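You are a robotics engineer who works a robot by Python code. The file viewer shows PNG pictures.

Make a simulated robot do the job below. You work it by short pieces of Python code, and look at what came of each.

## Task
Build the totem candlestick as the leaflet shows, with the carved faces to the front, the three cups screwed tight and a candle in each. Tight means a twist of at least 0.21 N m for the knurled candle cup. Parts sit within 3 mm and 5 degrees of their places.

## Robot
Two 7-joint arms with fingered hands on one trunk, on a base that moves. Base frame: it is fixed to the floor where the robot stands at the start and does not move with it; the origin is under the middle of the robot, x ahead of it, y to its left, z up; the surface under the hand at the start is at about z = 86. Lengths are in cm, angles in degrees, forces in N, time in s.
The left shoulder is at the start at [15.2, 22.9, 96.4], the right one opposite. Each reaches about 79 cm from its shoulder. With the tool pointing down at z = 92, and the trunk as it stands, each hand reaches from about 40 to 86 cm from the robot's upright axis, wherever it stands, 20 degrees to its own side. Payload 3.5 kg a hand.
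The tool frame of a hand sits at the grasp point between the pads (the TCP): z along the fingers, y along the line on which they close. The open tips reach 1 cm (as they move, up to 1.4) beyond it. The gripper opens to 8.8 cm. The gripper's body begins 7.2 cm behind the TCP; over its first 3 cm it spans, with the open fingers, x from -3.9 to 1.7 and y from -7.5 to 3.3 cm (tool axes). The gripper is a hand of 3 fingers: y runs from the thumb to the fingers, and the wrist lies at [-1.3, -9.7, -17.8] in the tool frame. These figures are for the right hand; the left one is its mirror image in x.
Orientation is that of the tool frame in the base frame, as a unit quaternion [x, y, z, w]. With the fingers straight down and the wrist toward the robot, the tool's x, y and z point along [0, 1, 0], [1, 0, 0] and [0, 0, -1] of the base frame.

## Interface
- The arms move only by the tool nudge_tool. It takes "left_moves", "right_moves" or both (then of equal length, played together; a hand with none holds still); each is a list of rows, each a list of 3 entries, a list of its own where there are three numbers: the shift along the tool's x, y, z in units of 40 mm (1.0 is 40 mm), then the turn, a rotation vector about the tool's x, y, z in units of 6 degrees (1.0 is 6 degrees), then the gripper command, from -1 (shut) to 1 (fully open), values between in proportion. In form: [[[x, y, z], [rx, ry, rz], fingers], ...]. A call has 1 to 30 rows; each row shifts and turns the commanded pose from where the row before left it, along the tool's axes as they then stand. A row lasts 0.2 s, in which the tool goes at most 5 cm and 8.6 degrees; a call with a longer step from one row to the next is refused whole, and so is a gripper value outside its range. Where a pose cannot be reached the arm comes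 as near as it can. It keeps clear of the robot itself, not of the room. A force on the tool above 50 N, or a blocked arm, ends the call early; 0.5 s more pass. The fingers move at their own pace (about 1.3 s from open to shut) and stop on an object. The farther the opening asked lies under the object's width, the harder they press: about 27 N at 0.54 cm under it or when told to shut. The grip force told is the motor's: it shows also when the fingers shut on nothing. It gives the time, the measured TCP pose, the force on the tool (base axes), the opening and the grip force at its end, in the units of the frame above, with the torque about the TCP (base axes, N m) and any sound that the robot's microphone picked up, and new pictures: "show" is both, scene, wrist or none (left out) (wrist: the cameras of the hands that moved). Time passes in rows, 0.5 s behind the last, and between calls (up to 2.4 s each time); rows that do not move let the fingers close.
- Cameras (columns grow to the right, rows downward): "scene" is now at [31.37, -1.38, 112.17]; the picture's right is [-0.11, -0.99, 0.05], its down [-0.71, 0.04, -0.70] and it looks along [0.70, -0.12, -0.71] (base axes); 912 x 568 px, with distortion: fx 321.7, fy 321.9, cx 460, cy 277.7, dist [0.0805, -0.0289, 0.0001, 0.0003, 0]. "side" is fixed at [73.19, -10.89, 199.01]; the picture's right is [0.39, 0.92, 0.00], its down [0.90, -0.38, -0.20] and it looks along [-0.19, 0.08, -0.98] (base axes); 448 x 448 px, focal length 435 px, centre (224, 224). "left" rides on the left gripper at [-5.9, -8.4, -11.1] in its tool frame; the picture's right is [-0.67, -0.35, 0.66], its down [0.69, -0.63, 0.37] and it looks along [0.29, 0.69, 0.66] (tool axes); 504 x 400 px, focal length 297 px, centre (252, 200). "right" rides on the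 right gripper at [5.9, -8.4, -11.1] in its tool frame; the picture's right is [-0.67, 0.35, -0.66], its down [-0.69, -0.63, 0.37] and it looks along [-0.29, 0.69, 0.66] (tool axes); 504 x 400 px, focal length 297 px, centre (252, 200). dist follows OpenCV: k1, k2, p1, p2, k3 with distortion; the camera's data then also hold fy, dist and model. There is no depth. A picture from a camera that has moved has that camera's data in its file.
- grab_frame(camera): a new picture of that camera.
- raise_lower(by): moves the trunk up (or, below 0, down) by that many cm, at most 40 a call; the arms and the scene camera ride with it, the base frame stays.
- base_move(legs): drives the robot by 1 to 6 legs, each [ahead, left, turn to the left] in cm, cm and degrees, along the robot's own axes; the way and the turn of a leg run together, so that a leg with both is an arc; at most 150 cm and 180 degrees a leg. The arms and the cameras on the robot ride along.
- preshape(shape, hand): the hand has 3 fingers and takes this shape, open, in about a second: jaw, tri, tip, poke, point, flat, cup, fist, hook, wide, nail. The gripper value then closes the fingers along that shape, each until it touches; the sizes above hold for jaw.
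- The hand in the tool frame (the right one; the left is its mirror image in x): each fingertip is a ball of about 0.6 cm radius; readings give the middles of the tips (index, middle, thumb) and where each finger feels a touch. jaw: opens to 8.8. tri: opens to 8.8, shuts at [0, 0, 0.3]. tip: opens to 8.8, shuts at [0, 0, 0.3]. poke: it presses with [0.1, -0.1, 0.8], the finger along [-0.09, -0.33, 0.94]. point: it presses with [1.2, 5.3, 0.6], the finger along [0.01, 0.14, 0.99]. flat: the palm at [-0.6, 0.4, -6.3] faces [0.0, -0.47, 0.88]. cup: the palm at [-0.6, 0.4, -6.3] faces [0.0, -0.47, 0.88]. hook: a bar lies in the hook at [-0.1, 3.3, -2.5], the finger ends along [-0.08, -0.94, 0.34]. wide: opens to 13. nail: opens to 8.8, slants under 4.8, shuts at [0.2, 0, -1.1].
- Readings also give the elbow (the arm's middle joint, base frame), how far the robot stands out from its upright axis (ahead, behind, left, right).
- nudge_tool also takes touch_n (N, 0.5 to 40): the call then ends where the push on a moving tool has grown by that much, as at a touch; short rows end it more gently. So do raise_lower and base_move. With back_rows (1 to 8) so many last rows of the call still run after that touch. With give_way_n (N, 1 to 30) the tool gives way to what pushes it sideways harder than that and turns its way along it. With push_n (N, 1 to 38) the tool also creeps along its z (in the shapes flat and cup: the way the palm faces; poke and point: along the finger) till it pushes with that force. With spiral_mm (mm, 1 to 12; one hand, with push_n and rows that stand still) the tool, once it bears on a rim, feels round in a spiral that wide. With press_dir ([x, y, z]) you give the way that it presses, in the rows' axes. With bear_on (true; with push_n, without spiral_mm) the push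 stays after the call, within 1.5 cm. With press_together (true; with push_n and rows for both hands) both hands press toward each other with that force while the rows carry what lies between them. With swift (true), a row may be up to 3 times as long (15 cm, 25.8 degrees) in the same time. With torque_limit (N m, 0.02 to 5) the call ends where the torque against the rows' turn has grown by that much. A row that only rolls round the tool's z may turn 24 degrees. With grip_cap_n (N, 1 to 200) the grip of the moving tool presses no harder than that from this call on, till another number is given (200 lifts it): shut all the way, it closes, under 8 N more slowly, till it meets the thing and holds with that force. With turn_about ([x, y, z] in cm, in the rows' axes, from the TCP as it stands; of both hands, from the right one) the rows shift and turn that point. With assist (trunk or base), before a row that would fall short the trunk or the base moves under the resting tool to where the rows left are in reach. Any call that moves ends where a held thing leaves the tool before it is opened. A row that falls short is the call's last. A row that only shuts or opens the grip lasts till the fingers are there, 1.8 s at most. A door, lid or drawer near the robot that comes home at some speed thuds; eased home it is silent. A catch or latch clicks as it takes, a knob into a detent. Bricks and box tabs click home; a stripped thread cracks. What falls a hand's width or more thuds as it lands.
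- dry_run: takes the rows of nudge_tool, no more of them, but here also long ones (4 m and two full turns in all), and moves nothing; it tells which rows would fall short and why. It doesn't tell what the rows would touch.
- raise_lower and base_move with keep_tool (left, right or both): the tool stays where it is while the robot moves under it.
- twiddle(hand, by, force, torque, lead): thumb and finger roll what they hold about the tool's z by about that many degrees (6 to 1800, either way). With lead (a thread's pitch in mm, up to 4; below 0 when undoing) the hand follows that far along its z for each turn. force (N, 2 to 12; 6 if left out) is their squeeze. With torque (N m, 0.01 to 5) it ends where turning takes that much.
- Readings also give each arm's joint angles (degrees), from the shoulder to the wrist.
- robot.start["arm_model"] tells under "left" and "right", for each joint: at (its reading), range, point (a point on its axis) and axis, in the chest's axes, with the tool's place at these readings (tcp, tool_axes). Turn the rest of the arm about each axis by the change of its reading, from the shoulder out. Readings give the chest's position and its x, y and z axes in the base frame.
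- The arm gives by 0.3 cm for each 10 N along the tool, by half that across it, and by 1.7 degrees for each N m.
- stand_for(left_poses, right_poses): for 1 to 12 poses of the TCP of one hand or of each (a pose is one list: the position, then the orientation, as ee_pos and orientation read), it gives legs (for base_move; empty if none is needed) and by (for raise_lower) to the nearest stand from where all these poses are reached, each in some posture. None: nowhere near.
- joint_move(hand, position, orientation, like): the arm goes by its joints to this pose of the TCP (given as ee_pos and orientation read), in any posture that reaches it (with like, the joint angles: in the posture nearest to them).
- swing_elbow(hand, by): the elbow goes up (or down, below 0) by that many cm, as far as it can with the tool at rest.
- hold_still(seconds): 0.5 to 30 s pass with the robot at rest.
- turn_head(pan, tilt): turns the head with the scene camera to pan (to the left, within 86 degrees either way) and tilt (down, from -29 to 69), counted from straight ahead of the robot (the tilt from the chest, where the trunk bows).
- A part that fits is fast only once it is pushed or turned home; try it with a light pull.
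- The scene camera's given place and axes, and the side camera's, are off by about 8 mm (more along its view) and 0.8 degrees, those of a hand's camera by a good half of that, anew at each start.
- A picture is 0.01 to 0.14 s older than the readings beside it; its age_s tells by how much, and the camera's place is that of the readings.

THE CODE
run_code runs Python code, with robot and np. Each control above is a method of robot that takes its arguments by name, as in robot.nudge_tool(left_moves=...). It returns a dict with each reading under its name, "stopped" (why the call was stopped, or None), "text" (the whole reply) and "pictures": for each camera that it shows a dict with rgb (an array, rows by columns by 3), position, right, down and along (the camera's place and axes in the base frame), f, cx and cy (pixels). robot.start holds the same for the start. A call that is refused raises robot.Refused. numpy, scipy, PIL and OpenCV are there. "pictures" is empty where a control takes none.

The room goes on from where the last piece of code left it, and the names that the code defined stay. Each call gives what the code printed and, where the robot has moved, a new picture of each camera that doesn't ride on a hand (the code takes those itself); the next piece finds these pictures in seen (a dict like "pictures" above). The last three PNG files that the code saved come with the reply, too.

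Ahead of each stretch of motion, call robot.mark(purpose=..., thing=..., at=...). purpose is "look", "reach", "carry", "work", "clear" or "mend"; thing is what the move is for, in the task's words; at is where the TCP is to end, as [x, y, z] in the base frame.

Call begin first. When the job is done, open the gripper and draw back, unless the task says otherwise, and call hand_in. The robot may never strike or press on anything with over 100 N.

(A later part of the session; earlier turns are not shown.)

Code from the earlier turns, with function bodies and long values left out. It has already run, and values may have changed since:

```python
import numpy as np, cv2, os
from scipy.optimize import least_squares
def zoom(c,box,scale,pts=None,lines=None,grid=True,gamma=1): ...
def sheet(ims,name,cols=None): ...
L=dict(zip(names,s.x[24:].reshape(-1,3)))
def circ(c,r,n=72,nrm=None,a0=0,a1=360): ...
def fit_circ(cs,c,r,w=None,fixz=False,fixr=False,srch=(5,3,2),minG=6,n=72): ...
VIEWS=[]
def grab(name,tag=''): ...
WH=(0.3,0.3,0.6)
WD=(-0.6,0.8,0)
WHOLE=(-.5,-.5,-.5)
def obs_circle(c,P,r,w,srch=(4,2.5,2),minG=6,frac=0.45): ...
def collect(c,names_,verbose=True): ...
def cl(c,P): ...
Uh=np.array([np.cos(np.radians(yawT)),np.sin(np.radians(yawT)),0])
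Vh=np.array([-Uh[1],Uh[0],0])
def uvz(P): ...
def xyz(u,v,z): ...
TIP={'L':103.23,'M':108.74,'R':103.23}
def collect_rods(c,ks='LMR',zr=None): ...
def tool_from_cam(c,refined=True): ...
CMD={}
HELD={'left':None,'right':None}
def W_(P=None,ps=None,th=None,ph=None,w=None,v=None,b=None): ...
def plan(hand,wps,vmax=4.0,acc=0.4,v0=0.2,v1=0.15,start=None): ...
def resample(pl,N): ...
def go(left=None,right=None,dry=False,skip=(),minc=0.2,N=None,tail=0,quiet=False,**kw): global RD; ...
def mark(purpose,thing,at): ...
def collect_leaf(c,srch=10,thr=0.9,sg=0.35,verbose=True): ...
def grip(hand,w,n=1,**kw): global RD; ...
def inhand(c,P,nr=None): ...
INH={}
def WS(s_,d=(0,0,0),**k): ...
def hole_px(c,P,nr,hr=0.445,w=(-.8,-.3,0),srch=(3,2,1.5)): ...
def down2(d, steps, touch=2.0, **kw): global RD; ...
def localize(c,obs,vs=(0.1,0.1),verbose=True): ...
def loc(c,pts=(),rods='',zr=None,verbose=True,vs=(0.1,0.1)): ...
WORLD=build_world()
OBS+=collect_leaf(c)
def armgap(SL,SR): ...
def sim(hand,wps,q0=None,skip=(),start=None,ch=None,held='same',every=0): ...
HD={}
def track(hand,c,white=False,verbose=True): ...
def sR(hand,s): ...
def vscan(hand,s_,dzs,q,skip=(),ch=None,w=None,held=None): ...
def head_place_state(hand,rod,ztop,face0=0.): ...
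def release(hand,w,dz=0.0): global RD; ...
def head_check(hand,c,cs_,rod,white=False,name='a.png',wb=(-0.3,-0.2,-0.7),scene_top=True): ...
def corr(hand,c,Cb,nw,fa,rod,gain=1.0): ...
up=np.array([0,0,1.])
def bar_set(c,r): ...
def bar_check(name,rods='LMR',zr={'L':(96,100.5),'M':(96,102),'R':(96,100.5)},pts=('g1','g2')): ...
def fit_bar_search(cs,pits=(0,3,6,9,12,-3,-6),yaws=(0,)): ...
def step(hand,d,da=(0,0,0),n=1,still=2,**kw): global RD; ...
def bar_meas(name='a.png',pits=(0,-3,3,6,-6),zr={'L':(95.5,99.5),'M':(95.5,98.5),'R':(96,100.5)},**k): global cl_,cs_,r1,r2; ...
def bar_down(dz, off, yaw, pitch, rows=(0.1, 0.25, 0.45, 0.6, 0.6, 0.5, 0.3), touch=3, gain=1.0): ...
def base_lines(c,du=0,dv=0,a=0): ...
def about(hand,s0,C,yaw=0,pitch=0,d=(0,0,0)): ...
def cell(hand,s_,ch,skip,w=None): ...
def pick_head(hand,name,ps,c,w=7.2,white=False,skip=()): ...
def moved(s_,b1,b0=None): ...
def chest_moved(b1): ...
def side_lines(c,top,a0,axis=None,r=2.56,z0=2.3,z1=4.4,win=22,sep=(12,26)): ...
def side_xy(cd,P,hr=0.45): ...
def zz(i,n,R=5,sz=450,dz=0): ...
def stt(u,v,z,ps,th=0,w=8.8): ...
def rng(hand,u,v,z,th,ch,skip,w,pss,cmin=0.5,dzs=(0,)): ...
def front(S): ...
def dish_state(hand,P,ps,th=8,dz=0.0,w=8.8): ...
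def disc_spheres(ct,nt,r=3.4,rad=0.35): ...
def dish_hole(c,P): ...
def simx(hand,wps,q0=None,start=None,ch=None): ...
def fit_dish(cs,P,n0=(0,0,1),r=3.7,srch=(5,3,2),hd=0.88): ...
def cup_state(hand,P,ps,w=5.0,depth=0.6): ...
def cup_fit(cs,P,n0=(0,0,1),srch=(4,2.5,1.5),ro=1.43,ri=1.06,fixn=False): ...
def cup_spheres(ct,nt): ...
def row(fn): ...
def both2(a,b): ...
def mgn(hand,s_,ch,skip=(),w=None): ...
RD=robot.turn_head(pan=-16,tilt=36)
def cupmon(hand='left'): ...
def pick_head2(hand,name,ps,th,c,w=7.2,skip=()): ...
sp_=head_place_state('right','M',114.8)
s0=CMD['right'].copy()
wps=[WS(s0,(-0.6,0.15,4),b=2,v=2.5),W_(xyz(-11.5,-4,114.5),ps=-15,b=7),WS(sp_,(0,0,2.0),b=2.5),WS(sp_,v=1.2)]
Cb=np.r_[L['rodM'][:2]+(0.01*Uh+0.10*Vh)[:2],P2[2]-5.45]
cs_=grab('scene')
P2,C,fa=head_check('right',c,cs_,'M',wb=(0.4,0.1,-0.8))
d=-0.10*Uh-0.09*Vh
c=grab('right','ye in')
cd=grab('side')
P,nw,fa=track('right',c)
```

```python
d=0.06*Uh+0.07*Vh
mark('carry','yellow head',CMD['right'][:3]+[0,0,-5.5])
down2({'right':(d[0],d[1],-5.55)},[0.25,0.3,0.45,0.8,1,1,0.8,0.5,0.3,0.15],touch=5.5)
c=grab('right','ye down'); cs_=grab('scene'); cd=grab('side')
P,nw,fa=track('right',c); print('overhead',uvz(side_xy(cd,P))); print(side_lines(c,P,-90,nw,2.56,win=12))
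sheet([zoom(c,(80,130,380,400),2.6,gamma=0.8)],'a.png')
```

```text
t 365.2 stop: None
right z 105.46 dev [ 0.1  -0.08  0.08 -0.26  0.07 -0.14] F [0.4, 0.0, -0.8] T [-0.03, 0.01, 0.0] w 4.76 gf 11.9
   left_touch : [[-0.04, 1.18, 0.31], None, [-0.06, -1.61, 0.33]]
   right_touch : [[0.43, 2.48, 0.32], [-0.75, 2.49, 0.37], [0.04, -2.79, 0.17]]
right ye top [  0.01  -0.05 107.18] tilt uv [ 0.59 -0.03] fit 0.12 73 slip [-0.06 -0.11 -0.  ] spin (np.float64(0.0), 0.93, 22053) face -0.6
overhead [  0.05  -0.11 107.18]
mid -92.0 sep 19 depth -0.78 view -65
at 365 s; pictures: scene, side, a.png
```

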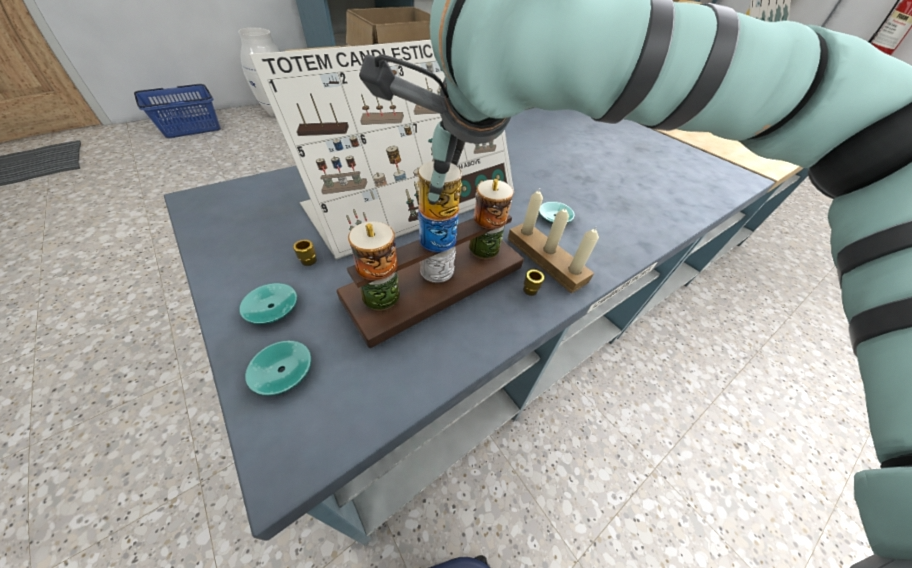

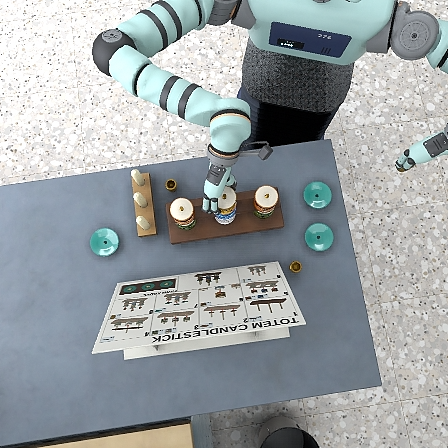

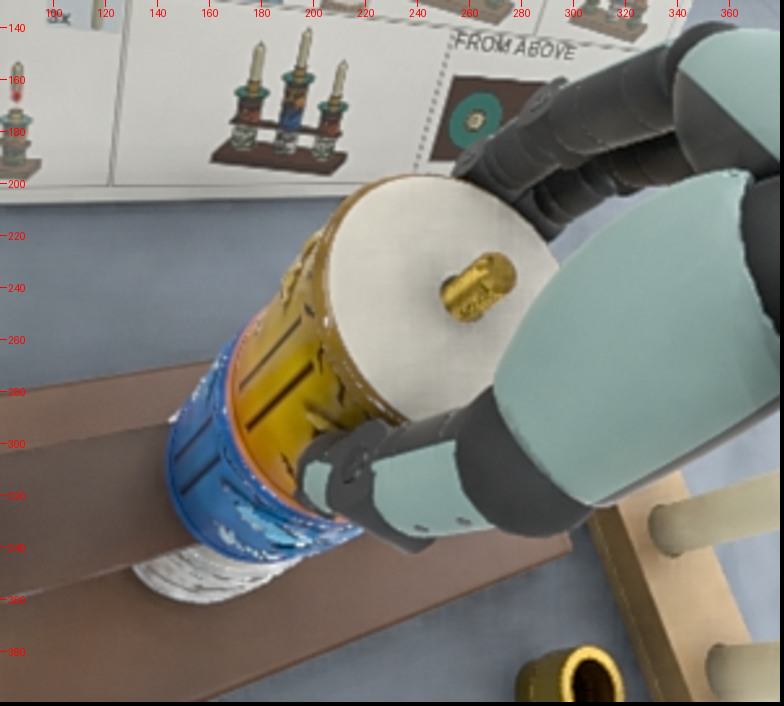

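```python
print('blue',side_lines(c,np.r_[L['rodM'][:2],101.55],-90,None,2.56,win=12))
WORLD['hM3']=('cyl',L['rodM'][:2].copy(),2.75,101.5,107.15)
for n in ('d1','d3','d2'):
    C_,r_,e_,_=fit_circ([cd],L[n],3.7,w=WD,fixz=True); print(n,uvz(L[n]),uvz(C_),r_,e_)
s0=CMD['right'].copy(); s0[6]=7.0; R=sR('right',s0)
for ps in (-25,-10,5):
    sp=dish_state('right',L['d1'],ps)
    wps=[W_(s0[:3]-R[:,2]*5.0+[0,0,0.8],v=2.0,b=2.5),W_(xyz(-6,21,110),ps=ps,th=8,ph=0,w=8.8,b=8),WS(sp,(0,0,6),b=2),WS(sp,(0,0,2.6),v=2)]
    q,s1=sim('right',wps,start=s0,held=None,skip=('table',)); print(simx('right',wps,start=s0)[0])
    print(vscan('right',sp,[2.5,0],q,skip=('d1','table'))[0])
    sq=dish_state('right',np.r_[L['rodL'][:2],103.0],-20)
    q2,_=sim('right',[WS(sp,(0,0,19),b=6),WS(sq,(0,0,3.5),b=2),WS(sq)],q0=q,start=sp,held=None,skip=('table','d1'))
```

```text
blue mid -91.0 sep 20 depth -0.54 view -65
d1 [-1.91 25.31 87.51] [-1.93 25.35 87.51] 3.6787118903684095 0.12050848161990516
d3 [ 9.29 23.58 87.51] [ 9.29 23.57 87.51] 3.682747771915495 0.10392260779509938
d2 [  2.22 -32.07  87.51] [  2.24 -32.09  87.51] 3.6939156518118783 0.12166321774947156
  right 14 [(0.4, 'hM3', 4, 0), (1.6, 'd1', 20, 14), (1.6, 'rodM', 20, 4), (2.9, 'd3', 10, 14)] ik 0.0 margin 23 j7 [ 108.   20.  -84.  103.   89. -103.  149.] elbow [-18.  -1. 113.]
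elb min [-18.  -1. 113.] end [-18.  -1. 113.] mg [23.  7.] e 0.0 q [ 108.   20.  -84.  103.   89. -103.  149.]
e0.0 mg22(j7) q[106, 19, -86, 102, 85, -102, 150] elb[-18, -1, 112] [(2.1, 'd3', 10), (6.5, 'base', 25), (7.8, 'bar', 27)]
  right 11 [(1.9, 'hL2', 20, 11), (2.1, 'd3', 10, 0), (3.8, 'rodL', 3, 11), (3.9, 'hM3', 28, 11)] ik 0.0 margin 22 j7 [ 105.   49.  -66.  109.  100. -102.  118.] elbow [-25. -14. 117.]
  right 14 [(0.4, 'hM3', 4, 0), (1.6, 'd1', 20, 14), (1.7, 'rodM', 20, 4), (2.8, 'd3', 20, 14)] ik 0.0 margin 32 j4 [101.  24. -79. 106.  80. -97. 129.] elbow [-19.  -4. 110.]
elb min [-19.  -4. 110.] end [-19.  -4. 110.] mg [32.  4.] e 0.0 q [101.  24. -79. 106.  80. -97. 129.]
e0.0 mg37(j4) q[98, 23, -80, 105, 76, -95, 129] elb[-19, -4, 108] [(2.0, 'd3', 10), (7.5, 'base', 26), (7.8, 'bar', 31)]
  right 11 [(1.9, 'hL2', 20, 11), (2.0, 'd3', 10, 0), (3.8, 'rodL', 3, 11), (3.9, 'hM3', 28, 11)] ik 0.0 margin 35 j4 [ 105.   49.  -67.  109.  100. -102.  118.] elbow [-25. -14. 117.]
  right 15 [(0.4, 'hM3', 4, 0), (1.6, 'd1', 20, 15), (1.6, 'rodM', 20, 4), (2.7, 'd3', 20, 15)] ik 0.0 margin 32 j4 [ 94.  26. -72. 107.  76. -89. 106.] elbow [-20.  -7. 107.]
elb min [-20.  -7. 107.] end [-20.  -7. 107.] mg [32.  4.] e 0.0 q [ 94.  26. -72. 107.  76. -89. 106.]
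e0.0 mg37(j4) q[91, 26, -74, 106, 72, -88, 106] elb[-20, -6, 105] [(2.0, 'd3', 21), (7.0, 'hL2', 40), (7.2, 'bar', 31)]
  right 11 [(1.9, 'hL2', 20, 11), (2.0, 'd3', 21, 0), (3.8, 'rodL', 3, 11), (3.9, 'hM3', 28, 11)] ik 0.0 margin 35 j4 [ 106.   49.  -67.  109.  100. -102.  118.] elbow [-25. -14. 117.]
at 365 s; pictures: none, as the robot has not moved
```

```python
L['d1']=xyz(-1.92,25.34,87.51)
sp=dish_state('right',L['d1'],-10)
mark('clear','yellow head',CMD['right'][:3]-sR('right',CMD['right'])[:,2]*5)
release('right',7.0,dz=0.1)
s0=CMD['right'].copy(); R=sR('right',s0)
wps=[W_(s0[:3]-R[:,2]*5.0+[0,0,0.8],v=2.0,b=2.5),W_(xyz(-6,21,110),ps=-10,th=8,ph=0,w=8.8,b=8),WS(sp,(0,0,6),b=2),WS(sp,(0,0,2.6),v=2)]
Sx=resample(plan('right',wps),14); print('gap',armgap([CMD['left']]*15,Sx))
mark('reach','teal dish',sp[:3])
go(right=wps,skip=('table',),tail=1)
c=grab('right','d1 hover'); cs_=grab('scene','6 done')
P,nr,e,n,E,Hh=fit_dish([c],L['d1']); print(uvz(P),np.degrees([nr@Uh,nr@Vh]),e,n)
h=hole_px(c,L['d1']-[0,0,0.88],up,hr=0.445,w=WHOLE,srch=(5,2.5,1.5)); X=c.onz(h[0],86.63); p,R=tool_from_cam(c); print('hole',uvz(X),h[1:],'tool',uvz(p))
cupmon()
sheet([zoom(c,(0,0,504,400),1.6,lines=[cl(c,circ(P,3.7,nrm=nr))])],'a.png')
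```

```text
right released t 366.6 None w 7.23 F [-0.4, 1.2, 0.4] []
gap 10.2
right rows 15 clear [(0.4, 'hM3', 4, 0), (1.6, 'd1', 20, 14), (1.7, 'rodM', 20, 4), (6.4, 'rodL', 20, 6)] ik 0.01 q [101.  24. -79. 106.  80. -97. 129.]
right t 369.7 uvz [-1.73 25.44 89.9 ] ang [-10.31   8.18  -0.22] w 8.77 gf 0.0 dev [ 0.16 -0.06 -0.11 -0.31  0.18 -0.22] F [-0.1, -0.5, 0.3] T [0.0, 0.0, -0.02] q [102.4, 24.2, -79.0, 106.9, 80.8, -96.8, 130.7]
   left_touch : [[-0.04, 1.18, 0.3], None, [-0.03, -1.53, 0.35]]
   right joints allow a turn about the tool's z of : [50.0, -180.0]
[-2.04 25.42 87.43] [ 0.01 -0.24] 0.12127912712381604 118
hole [-2.08 25.46 86.63] (np.float64(0.44733052701739434), np.float64(0.1151610167295404), 40) tool [-1.82 25.52 89.93]
t 369.7 cup in tool [-0.01 -0.18 -0.65] tips [-0.01, 1.45, 0.29] [0.07, -2.01, 0.29]
at 370 s; pictures: scene, side, a.png
```

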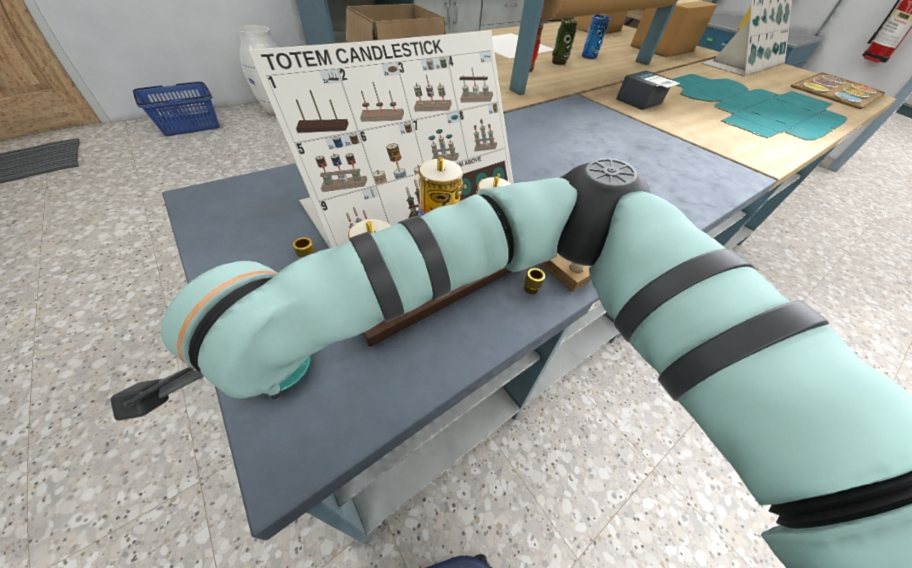

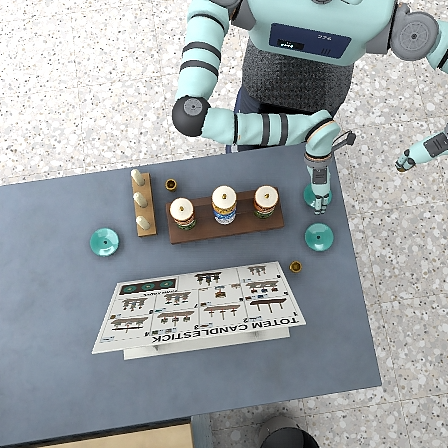

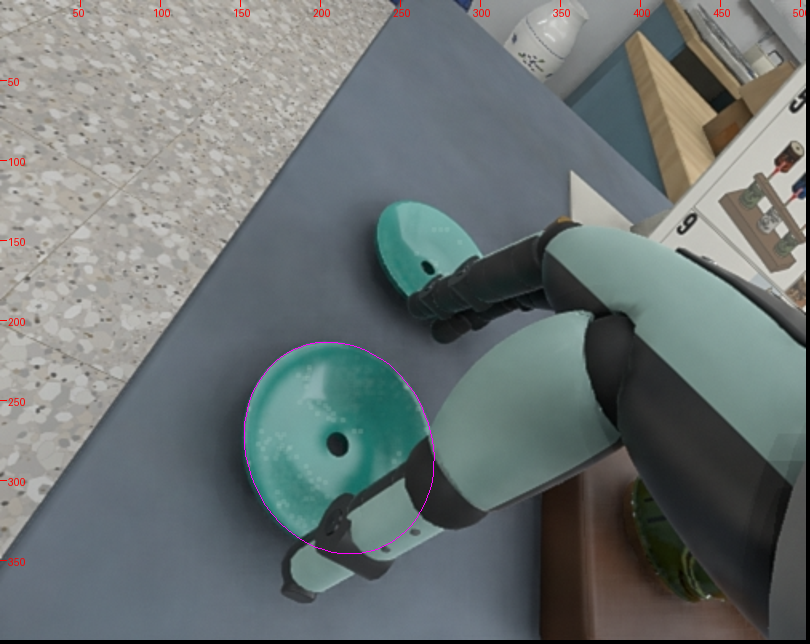

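```python
def pick_dish(hand,name,c,ps,th=8):
    P,nr,e,n,E,Hh=fit_dish([c],L[name]); h=hole_px(c,P-[0,0,0.88],up,hr=0.445,w=WHOLE,srch=(3,2,1.5)); X=c.onz(h[0],86.63)
    Pm=np.r_[(P[:2]+X[:2])/2,87.51+0.5*(P[2]-87.51)]; sp=dish_state(hand,Pm,ps,th); p,R=tool_from_cam(c); d=sp[:3]-p; d[2]-=0.03; print('shift',d@Uh,d@Vh,d[2])
    down2({hand:tuple(d)},[0.4,0.7,0.7,0.5,0.25,0.07],touch=4)
    c1=grab(hand,name+' pre'); h=hole_px(c1,Pm-[0,0,0.88],up,hr=0.445,w=WHOLE,srch=(5,2.5,1.5)); X=c1.onz(h[0],86.63); it=inhand(c1,X+[0,0,0.88])[0]; print('in tool',it,h[1:])
    if np.linalg.norm(it-[0.12 if hand=='left' else -0.12,0,-0.1])>0.45 or RD['stopped']: print('OFF'); return c1
    grip(hand,0,n=2,grip_cap_n=6)
    c2=grab(hand,name+' gripped'); P,nr,e,n,E,Hh=fit_dish([c2],X+[0,0,0.88]); print('held',uvz(P),np.degrees([nr@Uh,nr@Vh]),e,n)
    INH[hand]=inhand(c2,P,nr); HELD[hand]=disc_spheres(*INH[hand]); WORLD.pop(name,None); print(INH[hand])
    sheet([zoom(c2,(120,120,380,380),2.6,lines=[cl(c2,circ(P,3.7,nrm=nr)),cl(c2,circ(P-0.88*nr,0.445,nrm=nr))])],'a.png')
    return c2
c2=pick_dish('right','d1',c,-10)
```

```text
shift -0.22559094961745582 0.03193186259937345 -2.594960380682592
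t 371.5 stop: None
right z 87.42 dev [ 0.16  0.15  0.01 -0.32  0.21 -0.38] F [-0.3, -0.4, -0.2] T [0.01, -0.01, -0.02] w 8.77 gf 0.1
   left_touch : [[0.03, 1.29, 0.28], None, [-0.01, -1.59, 0.31]]
in tool [-0.07 -0.06 -0.11] (np.float64(0.4486302021755015), np.float64(0.08883357688988636), 40)
right t 373.0 stop: None pos [55.43, 23.82, 87.43] w 7.09 gf 6.1 F [0.5, 0.5, -0.2] tips [[0.46, 3.72, 0.45], [-0.87, 3.83, 0.27], [0.0, -4.22, 0.28]]
   left_mean force : [0.12, 0.02, -1.07]
   left_touch : [[-0.01, 1.14, 0.31], None, [0.0, -1.61, 0.29]]
   right_mean force : [-0.05, 0.25, -0.01]
   right_touch : [[0.46, 3.31, 0.45], [-0.92, 3.27, 0.33], [0.0, -3.69, 0.08]]
held [-2.35 25.42 87.5 ] [ 1.55 -0.08] 0.11688625454200749 106
(array([-0.13, -0.3 , -0.1 ]), array([ 0.15,  0.03, -0.99]))
at 373 s; pictures: scene, side, a.png
```

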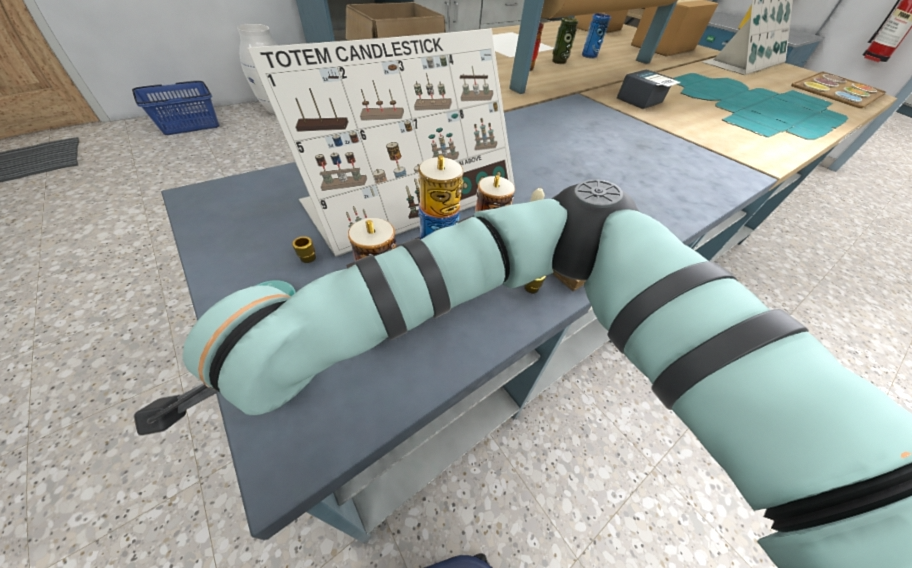

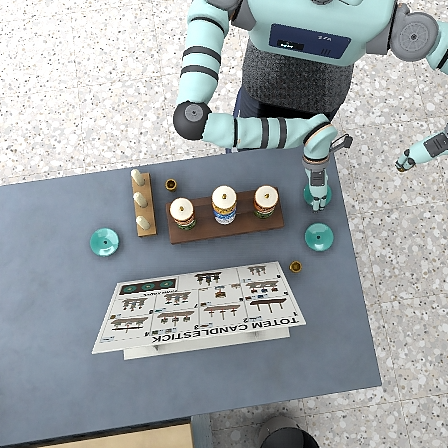

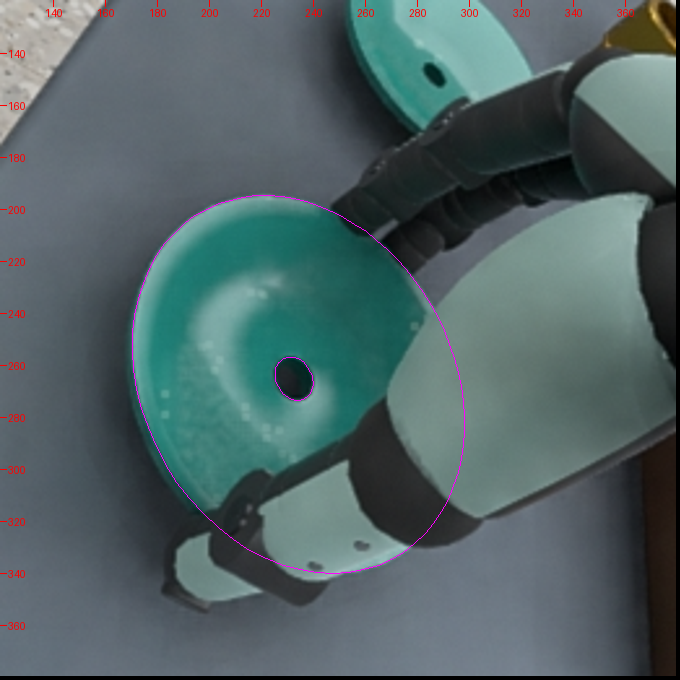

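```python
def dish_place(hand,rod,zrim,ps):
    ct,nt=INH[hand]
    def f(a): return (sR(hand,[0,0,0,ps,*a])@nt)[:2]*57.3
    a=least_squares(f,CMD[hand][4:6]).x
    return np.r_[np.r_[L['rod'+rod][:2],zrim]-sR(hand,[0,0,0,ps,*a])@ct,ps,a,0]
def dish_track(hand,c,cs=(),verbose=True):
    p,R=tool_from_cam(c); ct,nt=INH[hand]; P,nr,e,n,E,Hh=fit_dish([c]+list(cs),p+R@ct,R@nt); new=inhand(c,P,nr)
    if verbose: print('dish',uvz(P),'tilt',np.degrees([nr@Uh,nr@Vh]),'fit',round(e,2),n,'slip',new[0]-ct,np.degrees(new[1]-nt))
    INH[hand]=new; return P,nr
mark('carry','teal dish',np.r_[L['rodL'][:2],103])
s0=CMD['right'].copy()
go(right=[WS(s0,(0,0,3.0),v=1.5)],skip=('table',))
c=grab('right'); P,nr=dish_track('right',c); print(RD['right_fingertips'])
```

```text
right rows 3 clear [(3.0, 'd3', 12, 0)] ik 0.02 q [102.  25. -78. 107.  82. -98. 130.]
right t 374.1 uvz [-1.96 25.5  90.4 ] ang [-10.32   8.21  -0.38] w 6.88 gf 5.8 dev [ 0.16 -0.03 -0.01 -0.32  0.21 -0.38] F [0.3, -0.4, -1.1] T [0.0, 0.06, 0.01] q [102.3, 24.4, -77.8, 107.5, 81.8, -98.4, 131.1]
   left_touch : [[-0.06, 1.19, 0.28], None, [0.06, -1.62, 0.32]]
   right_touch : [[0.53, 3.29, 0.31], [-0.98, 3.27, 0.24], [-0.06, -3.81, -0.04]]
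   right joints allow a turn about the tool's z of : [50.0, -170.0]
dish [-2.35 25.42 90.42] tilt [ 1.72 -0.2 ] fit 0.14 96 slip [-0.   -0.05 -0.01] [-0.04  0.14 -0.  ]
[[0.49, 3.66, 0.34], [-0.91, 3.73, 0.33], [0.0, -4.22, 0.28]]
at 374 s; pictures: scene, side
```

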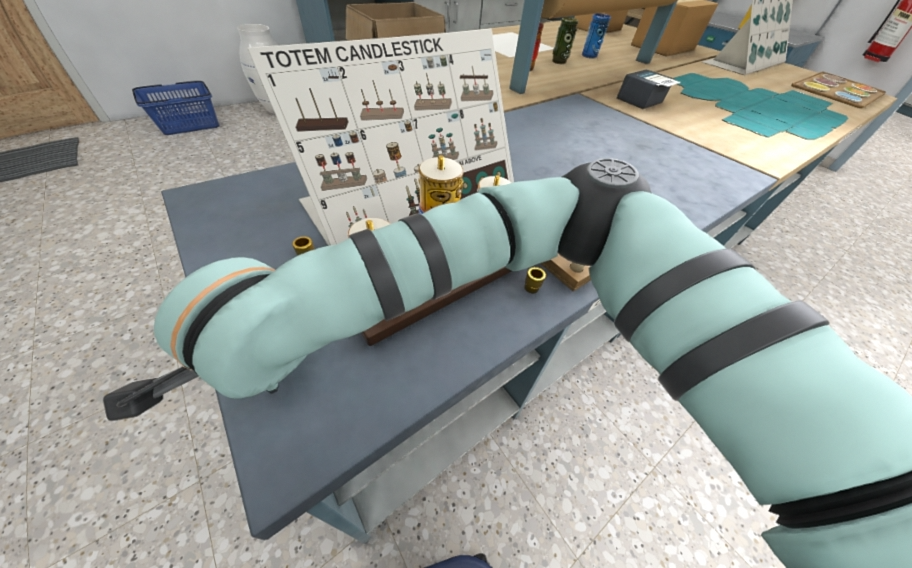

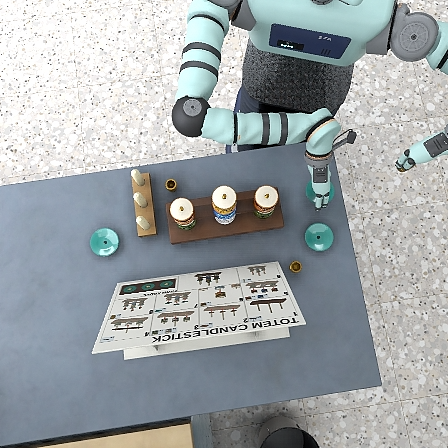

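```python
sq=dish_place('right','L',105.0,-12)
s0=CMD['right'].copy()
wps=[W_(s0[:3]+[0,0,16.5]-2*Vh,b=6,v=3.5),WS(sq,(0,0,2.0),b=2.5,v=3),WS(sq,v=1.2)]
mark('carry','teal dish',sq[:3])
go(right=wps,skip=('table',),minc=0.8,tail=1)
def dish_check(hand,rod,name='a.png',pts=('d3',)):
    c=grab(hand,'dish '+rod); cs_=grab('scene'); cd=grab('side')
    loc(c,pts,'',vs=(0.3,0.3)); loc(cs_,[p_ for p_ in ('d3','d2') if p_ in WORLD],'',vs=(0.3,0.3))
    P,nr=dish_track(hand,c); r0=uvz(L['rod'+rod]); B=P-1.39*nr; print(' wrist: bottom off',(uvz(B)-r0)[:2],'gap',round(B[2]-TIP[rod],2))
    P2,n2,e,n,E,Hh=fit_dish([c,cs_],P,nr,srch=(3,2)); B2=P2-1.39*n2; print(' two views: bottom off',(uvz(B2)-r0)[:2],'gap',round(B2[2]-TIP[rod],2),'tilt',np.degrees([n2@Uh,n2@Vh]),round(e,2),n,[len(x) for x in E+Hh])
    ims=[]
    for k,m in ((c,85),(cs_,45),(cd,24)):
        u=k.proj(P-0.9*nr); ims.append(zoom(k,(u[0]-m,u[1]-m,u[0]+m,u[1]+m),290/m,lines=[cl(k,circ(P2,3.7,nrm=n2)),cl(k,circ(P2-0.88*n2,0.445,nrm=n2)),cl(k,circ(np.r_[L['rod'+rod][:2],TIP[rod]],0.36))]+[cl(k,circ(np.r_[L['rod'+rod][:2],TIP[rod]-1.32],2.545))],gamma=0.8))
    sheet(ims,name); return c,cs_,cd,P2,n2
c,cs_,cd,P2,n2=dish_check('right','L')
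```

```text
right rows 12 clear [(1.0, 'rodL', 73, 11), (4.0, 'd3', 20, 0), (5.1, 'hL2', 64, 7), (7.7, 'bar', 64, 3)] ik 0.0 q [104.  51. -61. 109. 100. -99. 107.]
right t 376.9 uvz [  0.51   9.92 105.05] ang [-12.05   8.41  -2.13] w 6.87 gf 6.1 dev [ 0.11 -0.18  0.12 -0.05  0.06 -0.17] F [-0.2, 0.0, -0.3] T [0.02, -0.02, -0.01] q [104.5, 50.7, -61.7, 109.3, 99.5, -99.1, 107.3]
   left_touch : [[0.03, 1.16, 0.26], None, [0.01, -1.67, 0.28]]
   right_touch : [[0.46, 3.31, 0.36], [-0.86, 3.33, 0.37], [-0.04, -3.84, 0.07]]
   right joints allow a turn about the tool's z of : [80.0, -120.0]
right dish L dv [ 0.04 -0.09 -0.   -0.16  0.03  0.  ] n 7 rms 0.58
scene  dv [ 0.01  0.06  0.02  0.01  0.07 -0.09] n 10 rms 0.21
dish [  0.2    9.96 105.  ] tilt [0.09 0.3 ] fit 0.3 65 slip [-0.02  0.02  0.06] [0.25 0.27 0.05]
 wrist: bottom off [ 0.2  -0.04] gap 0.71
 two views: bottom off [ 0.21 -0.05] gap 0.71 tilt [-0.09  0.35] 0.32 125 [71, 90, 39, 16]
at 377 s; pictures: scene, side, a.png
```

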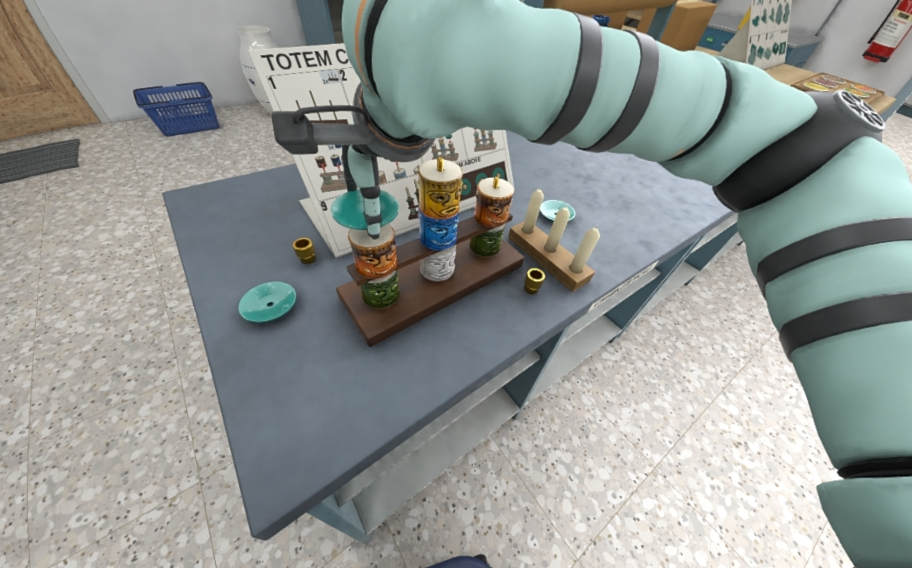

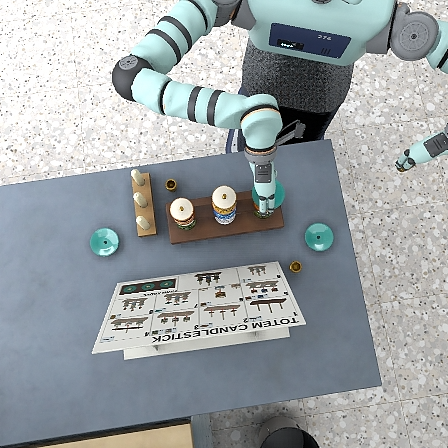

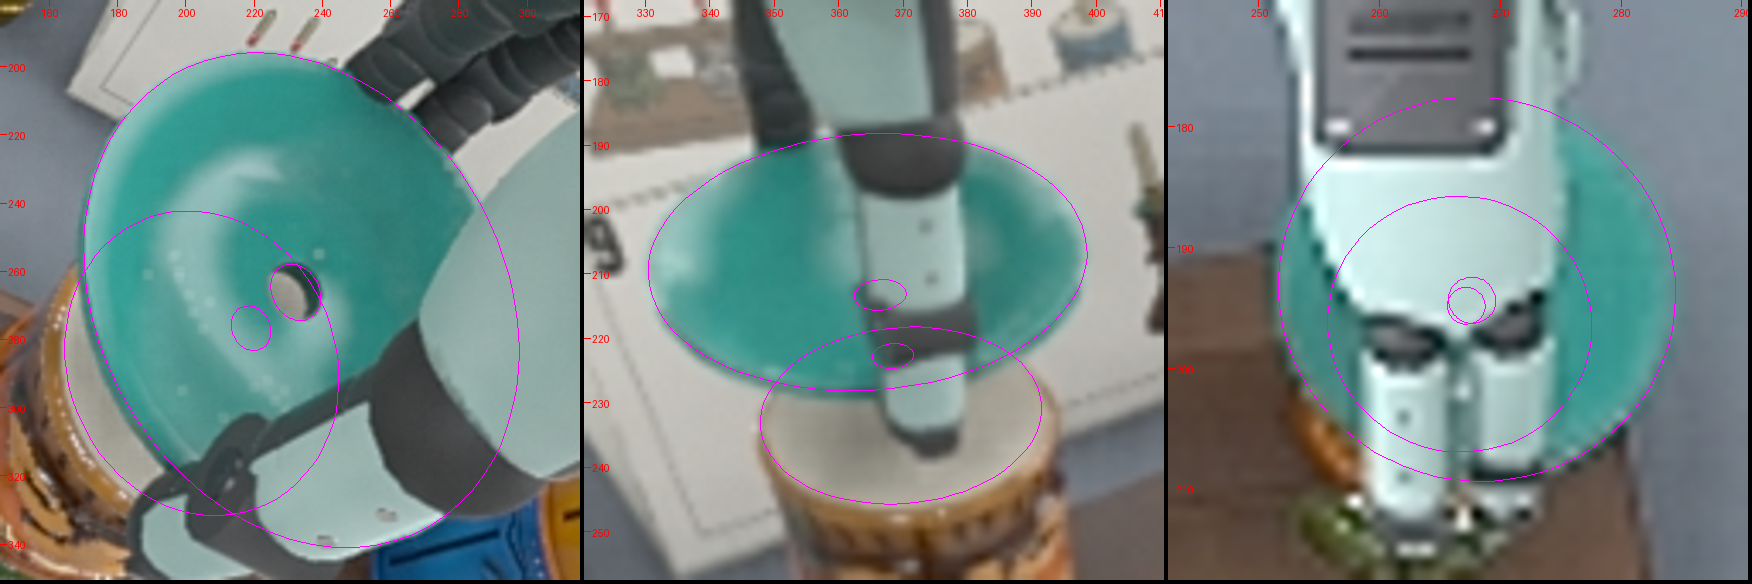

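```python
sides=[v for v in VIEWS if v.name=='side']
for nm,rod,z in (('tL','L',101.58),('tR','R',101.58),('tM','M',107.1)):
    o=[]
    for k in sides[-8:]:
        z_=obs_circle(k,np.r_[L['rod'+rod][:2],z],2.56,WH,srch=(2,1.5,1.5))
        if z_ is not None and z_[3]>45: o.append(np.r_[uvz(k.onz(z_[0],z))[:2],z_[1]])
    print(nm,np.round(o,2).tolist())
scs=[v for v in VIEWS if v.name=='scene' and hasattr(v,'dv')]
for nm,rod,z in (('tL','L',101.58),('tR','R',101.58),('tM','M',107.1)):
    o=[]
    for k in scs[-7:]:
        z_=obs_circle(k,np.r_[L['rod'+rod][:2],z],2.56,WH,srch=(3,2,1.5))
        if z_ is not None: o.append(np.r_[uvz(k.onz(z_[0],z))[:2],z_[1],z_[3]])
    print('scene',nm,np.round(o,2).tolist())
```

```text
tL [[-0.07, 9.86, 2.64], [-0.07, 9.86, 2.64], [-0.08, 9.87, 2.63], [-0.07, 9.86, 2.64], [-0.07, 9.86, 2.63], [-0.07, 9.86, 2.63], [-0.07, 9.87, 2.63]]
tR [[-0.05, -10.08, 2.65], [-0.05, -10.08, 2.65], [-0.05, -10.08, 2.65], [-0.05, -10.08, 2.65], [-0.05, -10.08, 2.66], [-0.05, -10.08, 2.65], [-0.05, -10.08, 2.65], [-0.05, -10.08, 2.65]]
tM [[0.04, -0.11, 2.58]]
scene tL [[-0.25, 9.97, 2.54, 48.0], [-0.26, 9.97, 2.55, 51.0], [-0.25, 9.97, 2.55, 50.0], [-0.26, 9.98, 2.55, 47.0], [-0.24, 9.96, 2.56, 45.0], [-0.25, 9.96, 2.55, 47.0], [-0.26, 10.02, 2.49, 29.0]]
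scene tR [[-0.23, -9.93, 2.62, 48.0], [-0.21, -9.92, 2.62, 44.0], [-0.21, -9.92, 2.62, 42.0], [-0.24, -9.89, 2.61, 52.0], [-0.25, -9.94, 2.64, 49.0], [-0.25, -9.92, 2.64, 50.0], [-0.24, -9.94, 2.64, 42.0]]
scene tM [[-0.18, 0.1, 2.54, 47.0]]
at 377 s; pictures: none, as the robot has not moved
```

```python
L['tL']=xyz(-0.06,9.92,101.47); L['tR']=xyz(-0.05,-10.05,101.47); L['tM']=xyz(0.01,-0.06,107.0)
def loc2(c,pts=(),tops=(),rods='',zr=None,vs=(0.3,0.3),verbose=True):
    import io,contextlib
    for it in range(2):
        n0=len(OBS)
        with contextlib.redirect_stdout(io.StringIO()):
            collect(c,pts); collect_rods(c,rods,zr)
        o=OBS[n0:]+collect_leaf(c,verbose=False); del OBS[n0:]
        for n in tops:
            z=obs_circle(c,L[n],2.56,WH,srch=(3,2,1.5),frac=0.5)
            if z is not None: o.append((c,'pt',n,z[0],0.2))
        localize(c,o,vs,verbose and it==1)
    c.obs=o; return c
d=-0.21*Uh+0.0*Vh
down2({'right':(d[0],d[1],-0.42)},[0.3,0.4,0.3],touch=2.0)
def dish_check(hand,rod,name='a.png',pts=('d3',),tops=('tL','tM','tR')):
    c=grab(hand,'dish '+rod); cs_=grab('scene'); cd=grab('side')
    loc2(c,pts,[t for t in tops if t!='t'+rod]); loc2(cs_,[p_ for p_ in ('d3','d2') if p_ in WORLD],[t for t in tops if t!='t'+rod])
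    P,nr=dish_track(hand,c); r0=uvz(L['rod'+rod]); B=P-1.39*nr; print(' wrist: bottom off',(uvz(B)-r0)[:2],'gap',round(B[2]-TIP[rod],2))
    P2,n2,e,n,E,Hh=fit_dish([c,cs_],P,nr,srch=(3,2)); B2=P2-1.39*n2; print(' two views: bottom off',(uvz(B2)-r0)[:2],'gap',round(B2[2]-TIP[rod],2),'tilt',np.degrees([n2@Uh,n2@Vh]),round(e,2),n,[len(x) for x in E+Hh])
    ims=[]
    for k,m in ((c,85),(cs_,45),(cd,24)):
        u=k.proj(P-0.9*nr); ims.append(zoom(k,(u[0]-m,u[1]-m,u[0]+m,u[1]+m),290/m,lines=[cl(k,circ(P2,3.7,nrm=n2)),cl(k,circ(P2-0.88*n2,0.445,nrm=n2)),cl(k,circ(np.r_[L['rod'+rod][:2],TIP[rod]],0.36))]+[cl(k,circ(L['t'+rod],2.56))],gamma=0.8))
    sheet(ims,name); return c,cs_,cd,P2,n2
c,cs_,cd,P2,n2=dish_check('right','L')
```

```text
t 378.0 stop: None
right z 104.62 dev [-0.01 -0.12  0.11 -0.05  0.06 -0.17] F [-0.8, -0.1, 0.2] T [0.0, -0.02, 0.0] w 6.8 gf 6.2
   left_touch : [[-0.03, 1.2, 0.38], None, [0.09, -1.61, 0.26]]
   right_touch : [[0.49, 3.26, 0.3], [-0.8, 3.29, 0.26], [-0.05, -3.73, 0.16]]
right dish L dv [ 0.07 -0.17  0.01 -0.07 -0.01  0.05] n 7 rms 0.19
scene  dv [-0.01  0.01  0.04  0.03  0.05 -0.06] n 10 rms 0.57
dish [ -0.02   9.88 104.55] tilt [-0.92 -0.49] fit 0.27 67 slip [ 0.02  0.03 -0.02] [-0.87 -0.83 -0.15]
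 wrist: bottom off [ 0.01 -0.11] gap 0.25
 two views: bottom off [ 0.  -0.1] gap 0.25 tilt [-0.37 -0.64] 0.28 127 [71, 87, 39, 13]
at 378 s; pictures: scene, side, a.png
```

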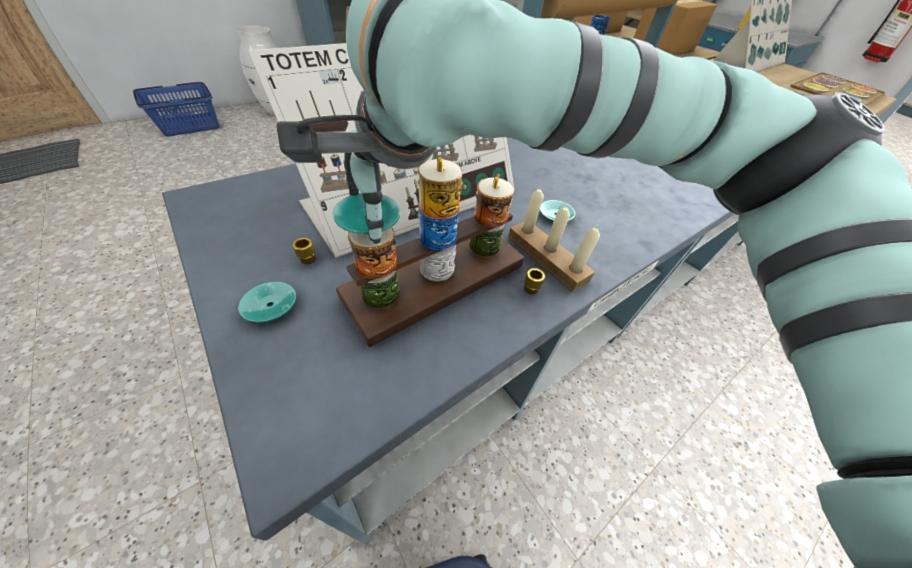

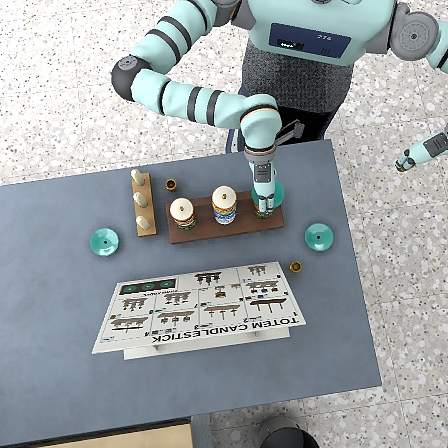

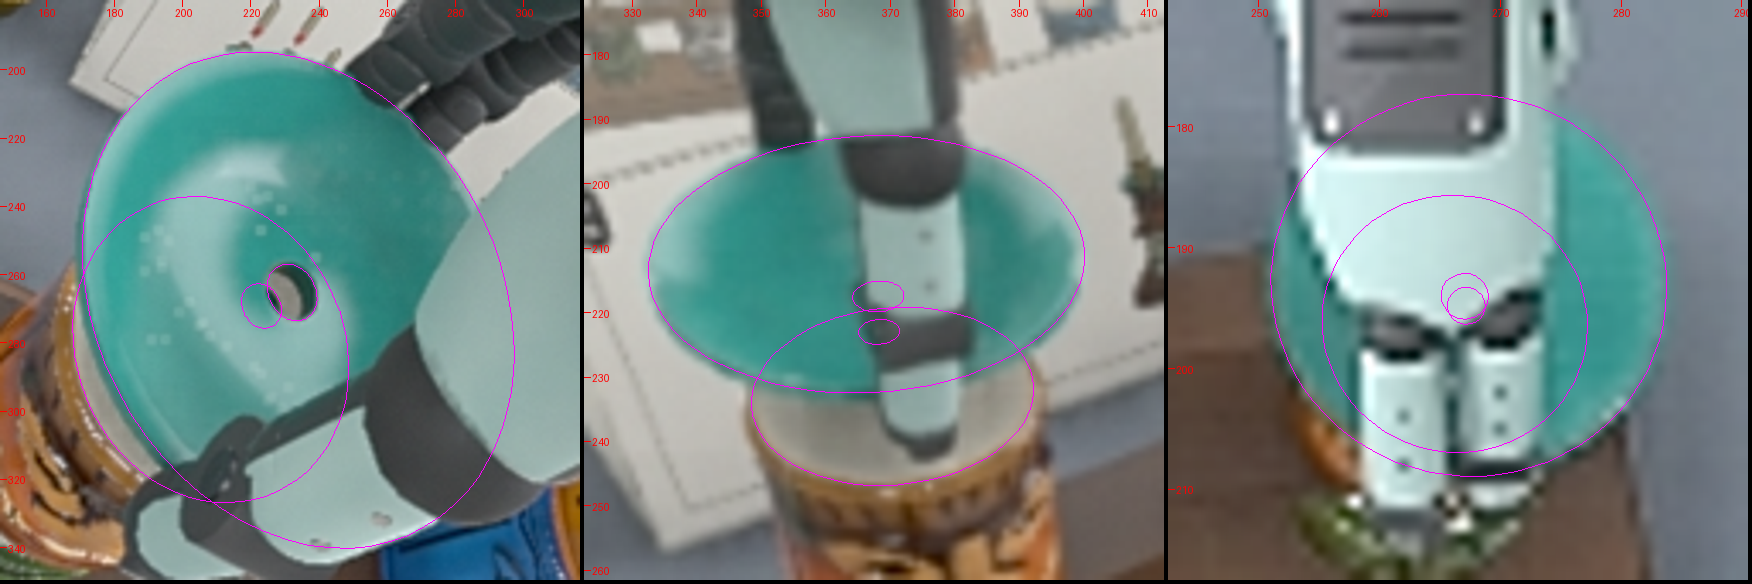

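```python
d=-0.02*Uh+0.05*Vh
down2({'right':(d[0],d[1],-1.62)},[0.08,0.14,0.2,0.3,0.35,0.3,0.25],touch=2.0)
c,cs_,cd,P2,n2=dish_check('right','L')
```

```text
t 379.7 stop: None
right z 102.87 dev [ 0.2   0.03 -0.02 -0.15  0.06 -0.17] F [-0.5, -0.2, -0.3] T [-0.01, 0.01, 0.0] w 6.79 gf 5.6
   left_touch : [[-0.09, 1.18, 0.31], None, [-0.02, -1.62, 0.35]]
   right_touch : [[0.58, 3.3, 0.31], [-0.9, 3.22, 0.2], [-0.12, -3.67, 0.05]]
right dish L dv [ 0.13 -0.1  -0.06 -0.07  0.01  0.04] n 8 rms 0.21
scene  dv [ 0.1   0.13 -0.02 -0.08  0.1  -0.14] n 7 rms 0.47
dish [ -0.11   9.93 102.93] tilt [-2.63  2.33] fit 0.47 46 slip [-0.06 -0.05  0.03] [ 2.37 -2.27  0.36]
 wrist: bottom off [-0.04 -0.12] gap -1.36
 two views: bottom off [-0.03 -0.08] gap -1.41 tilt [-2.44  0.22] 0.52 91 [71, 81, 32, 26]
at 380 s; pictures: scene, side, a.png
```

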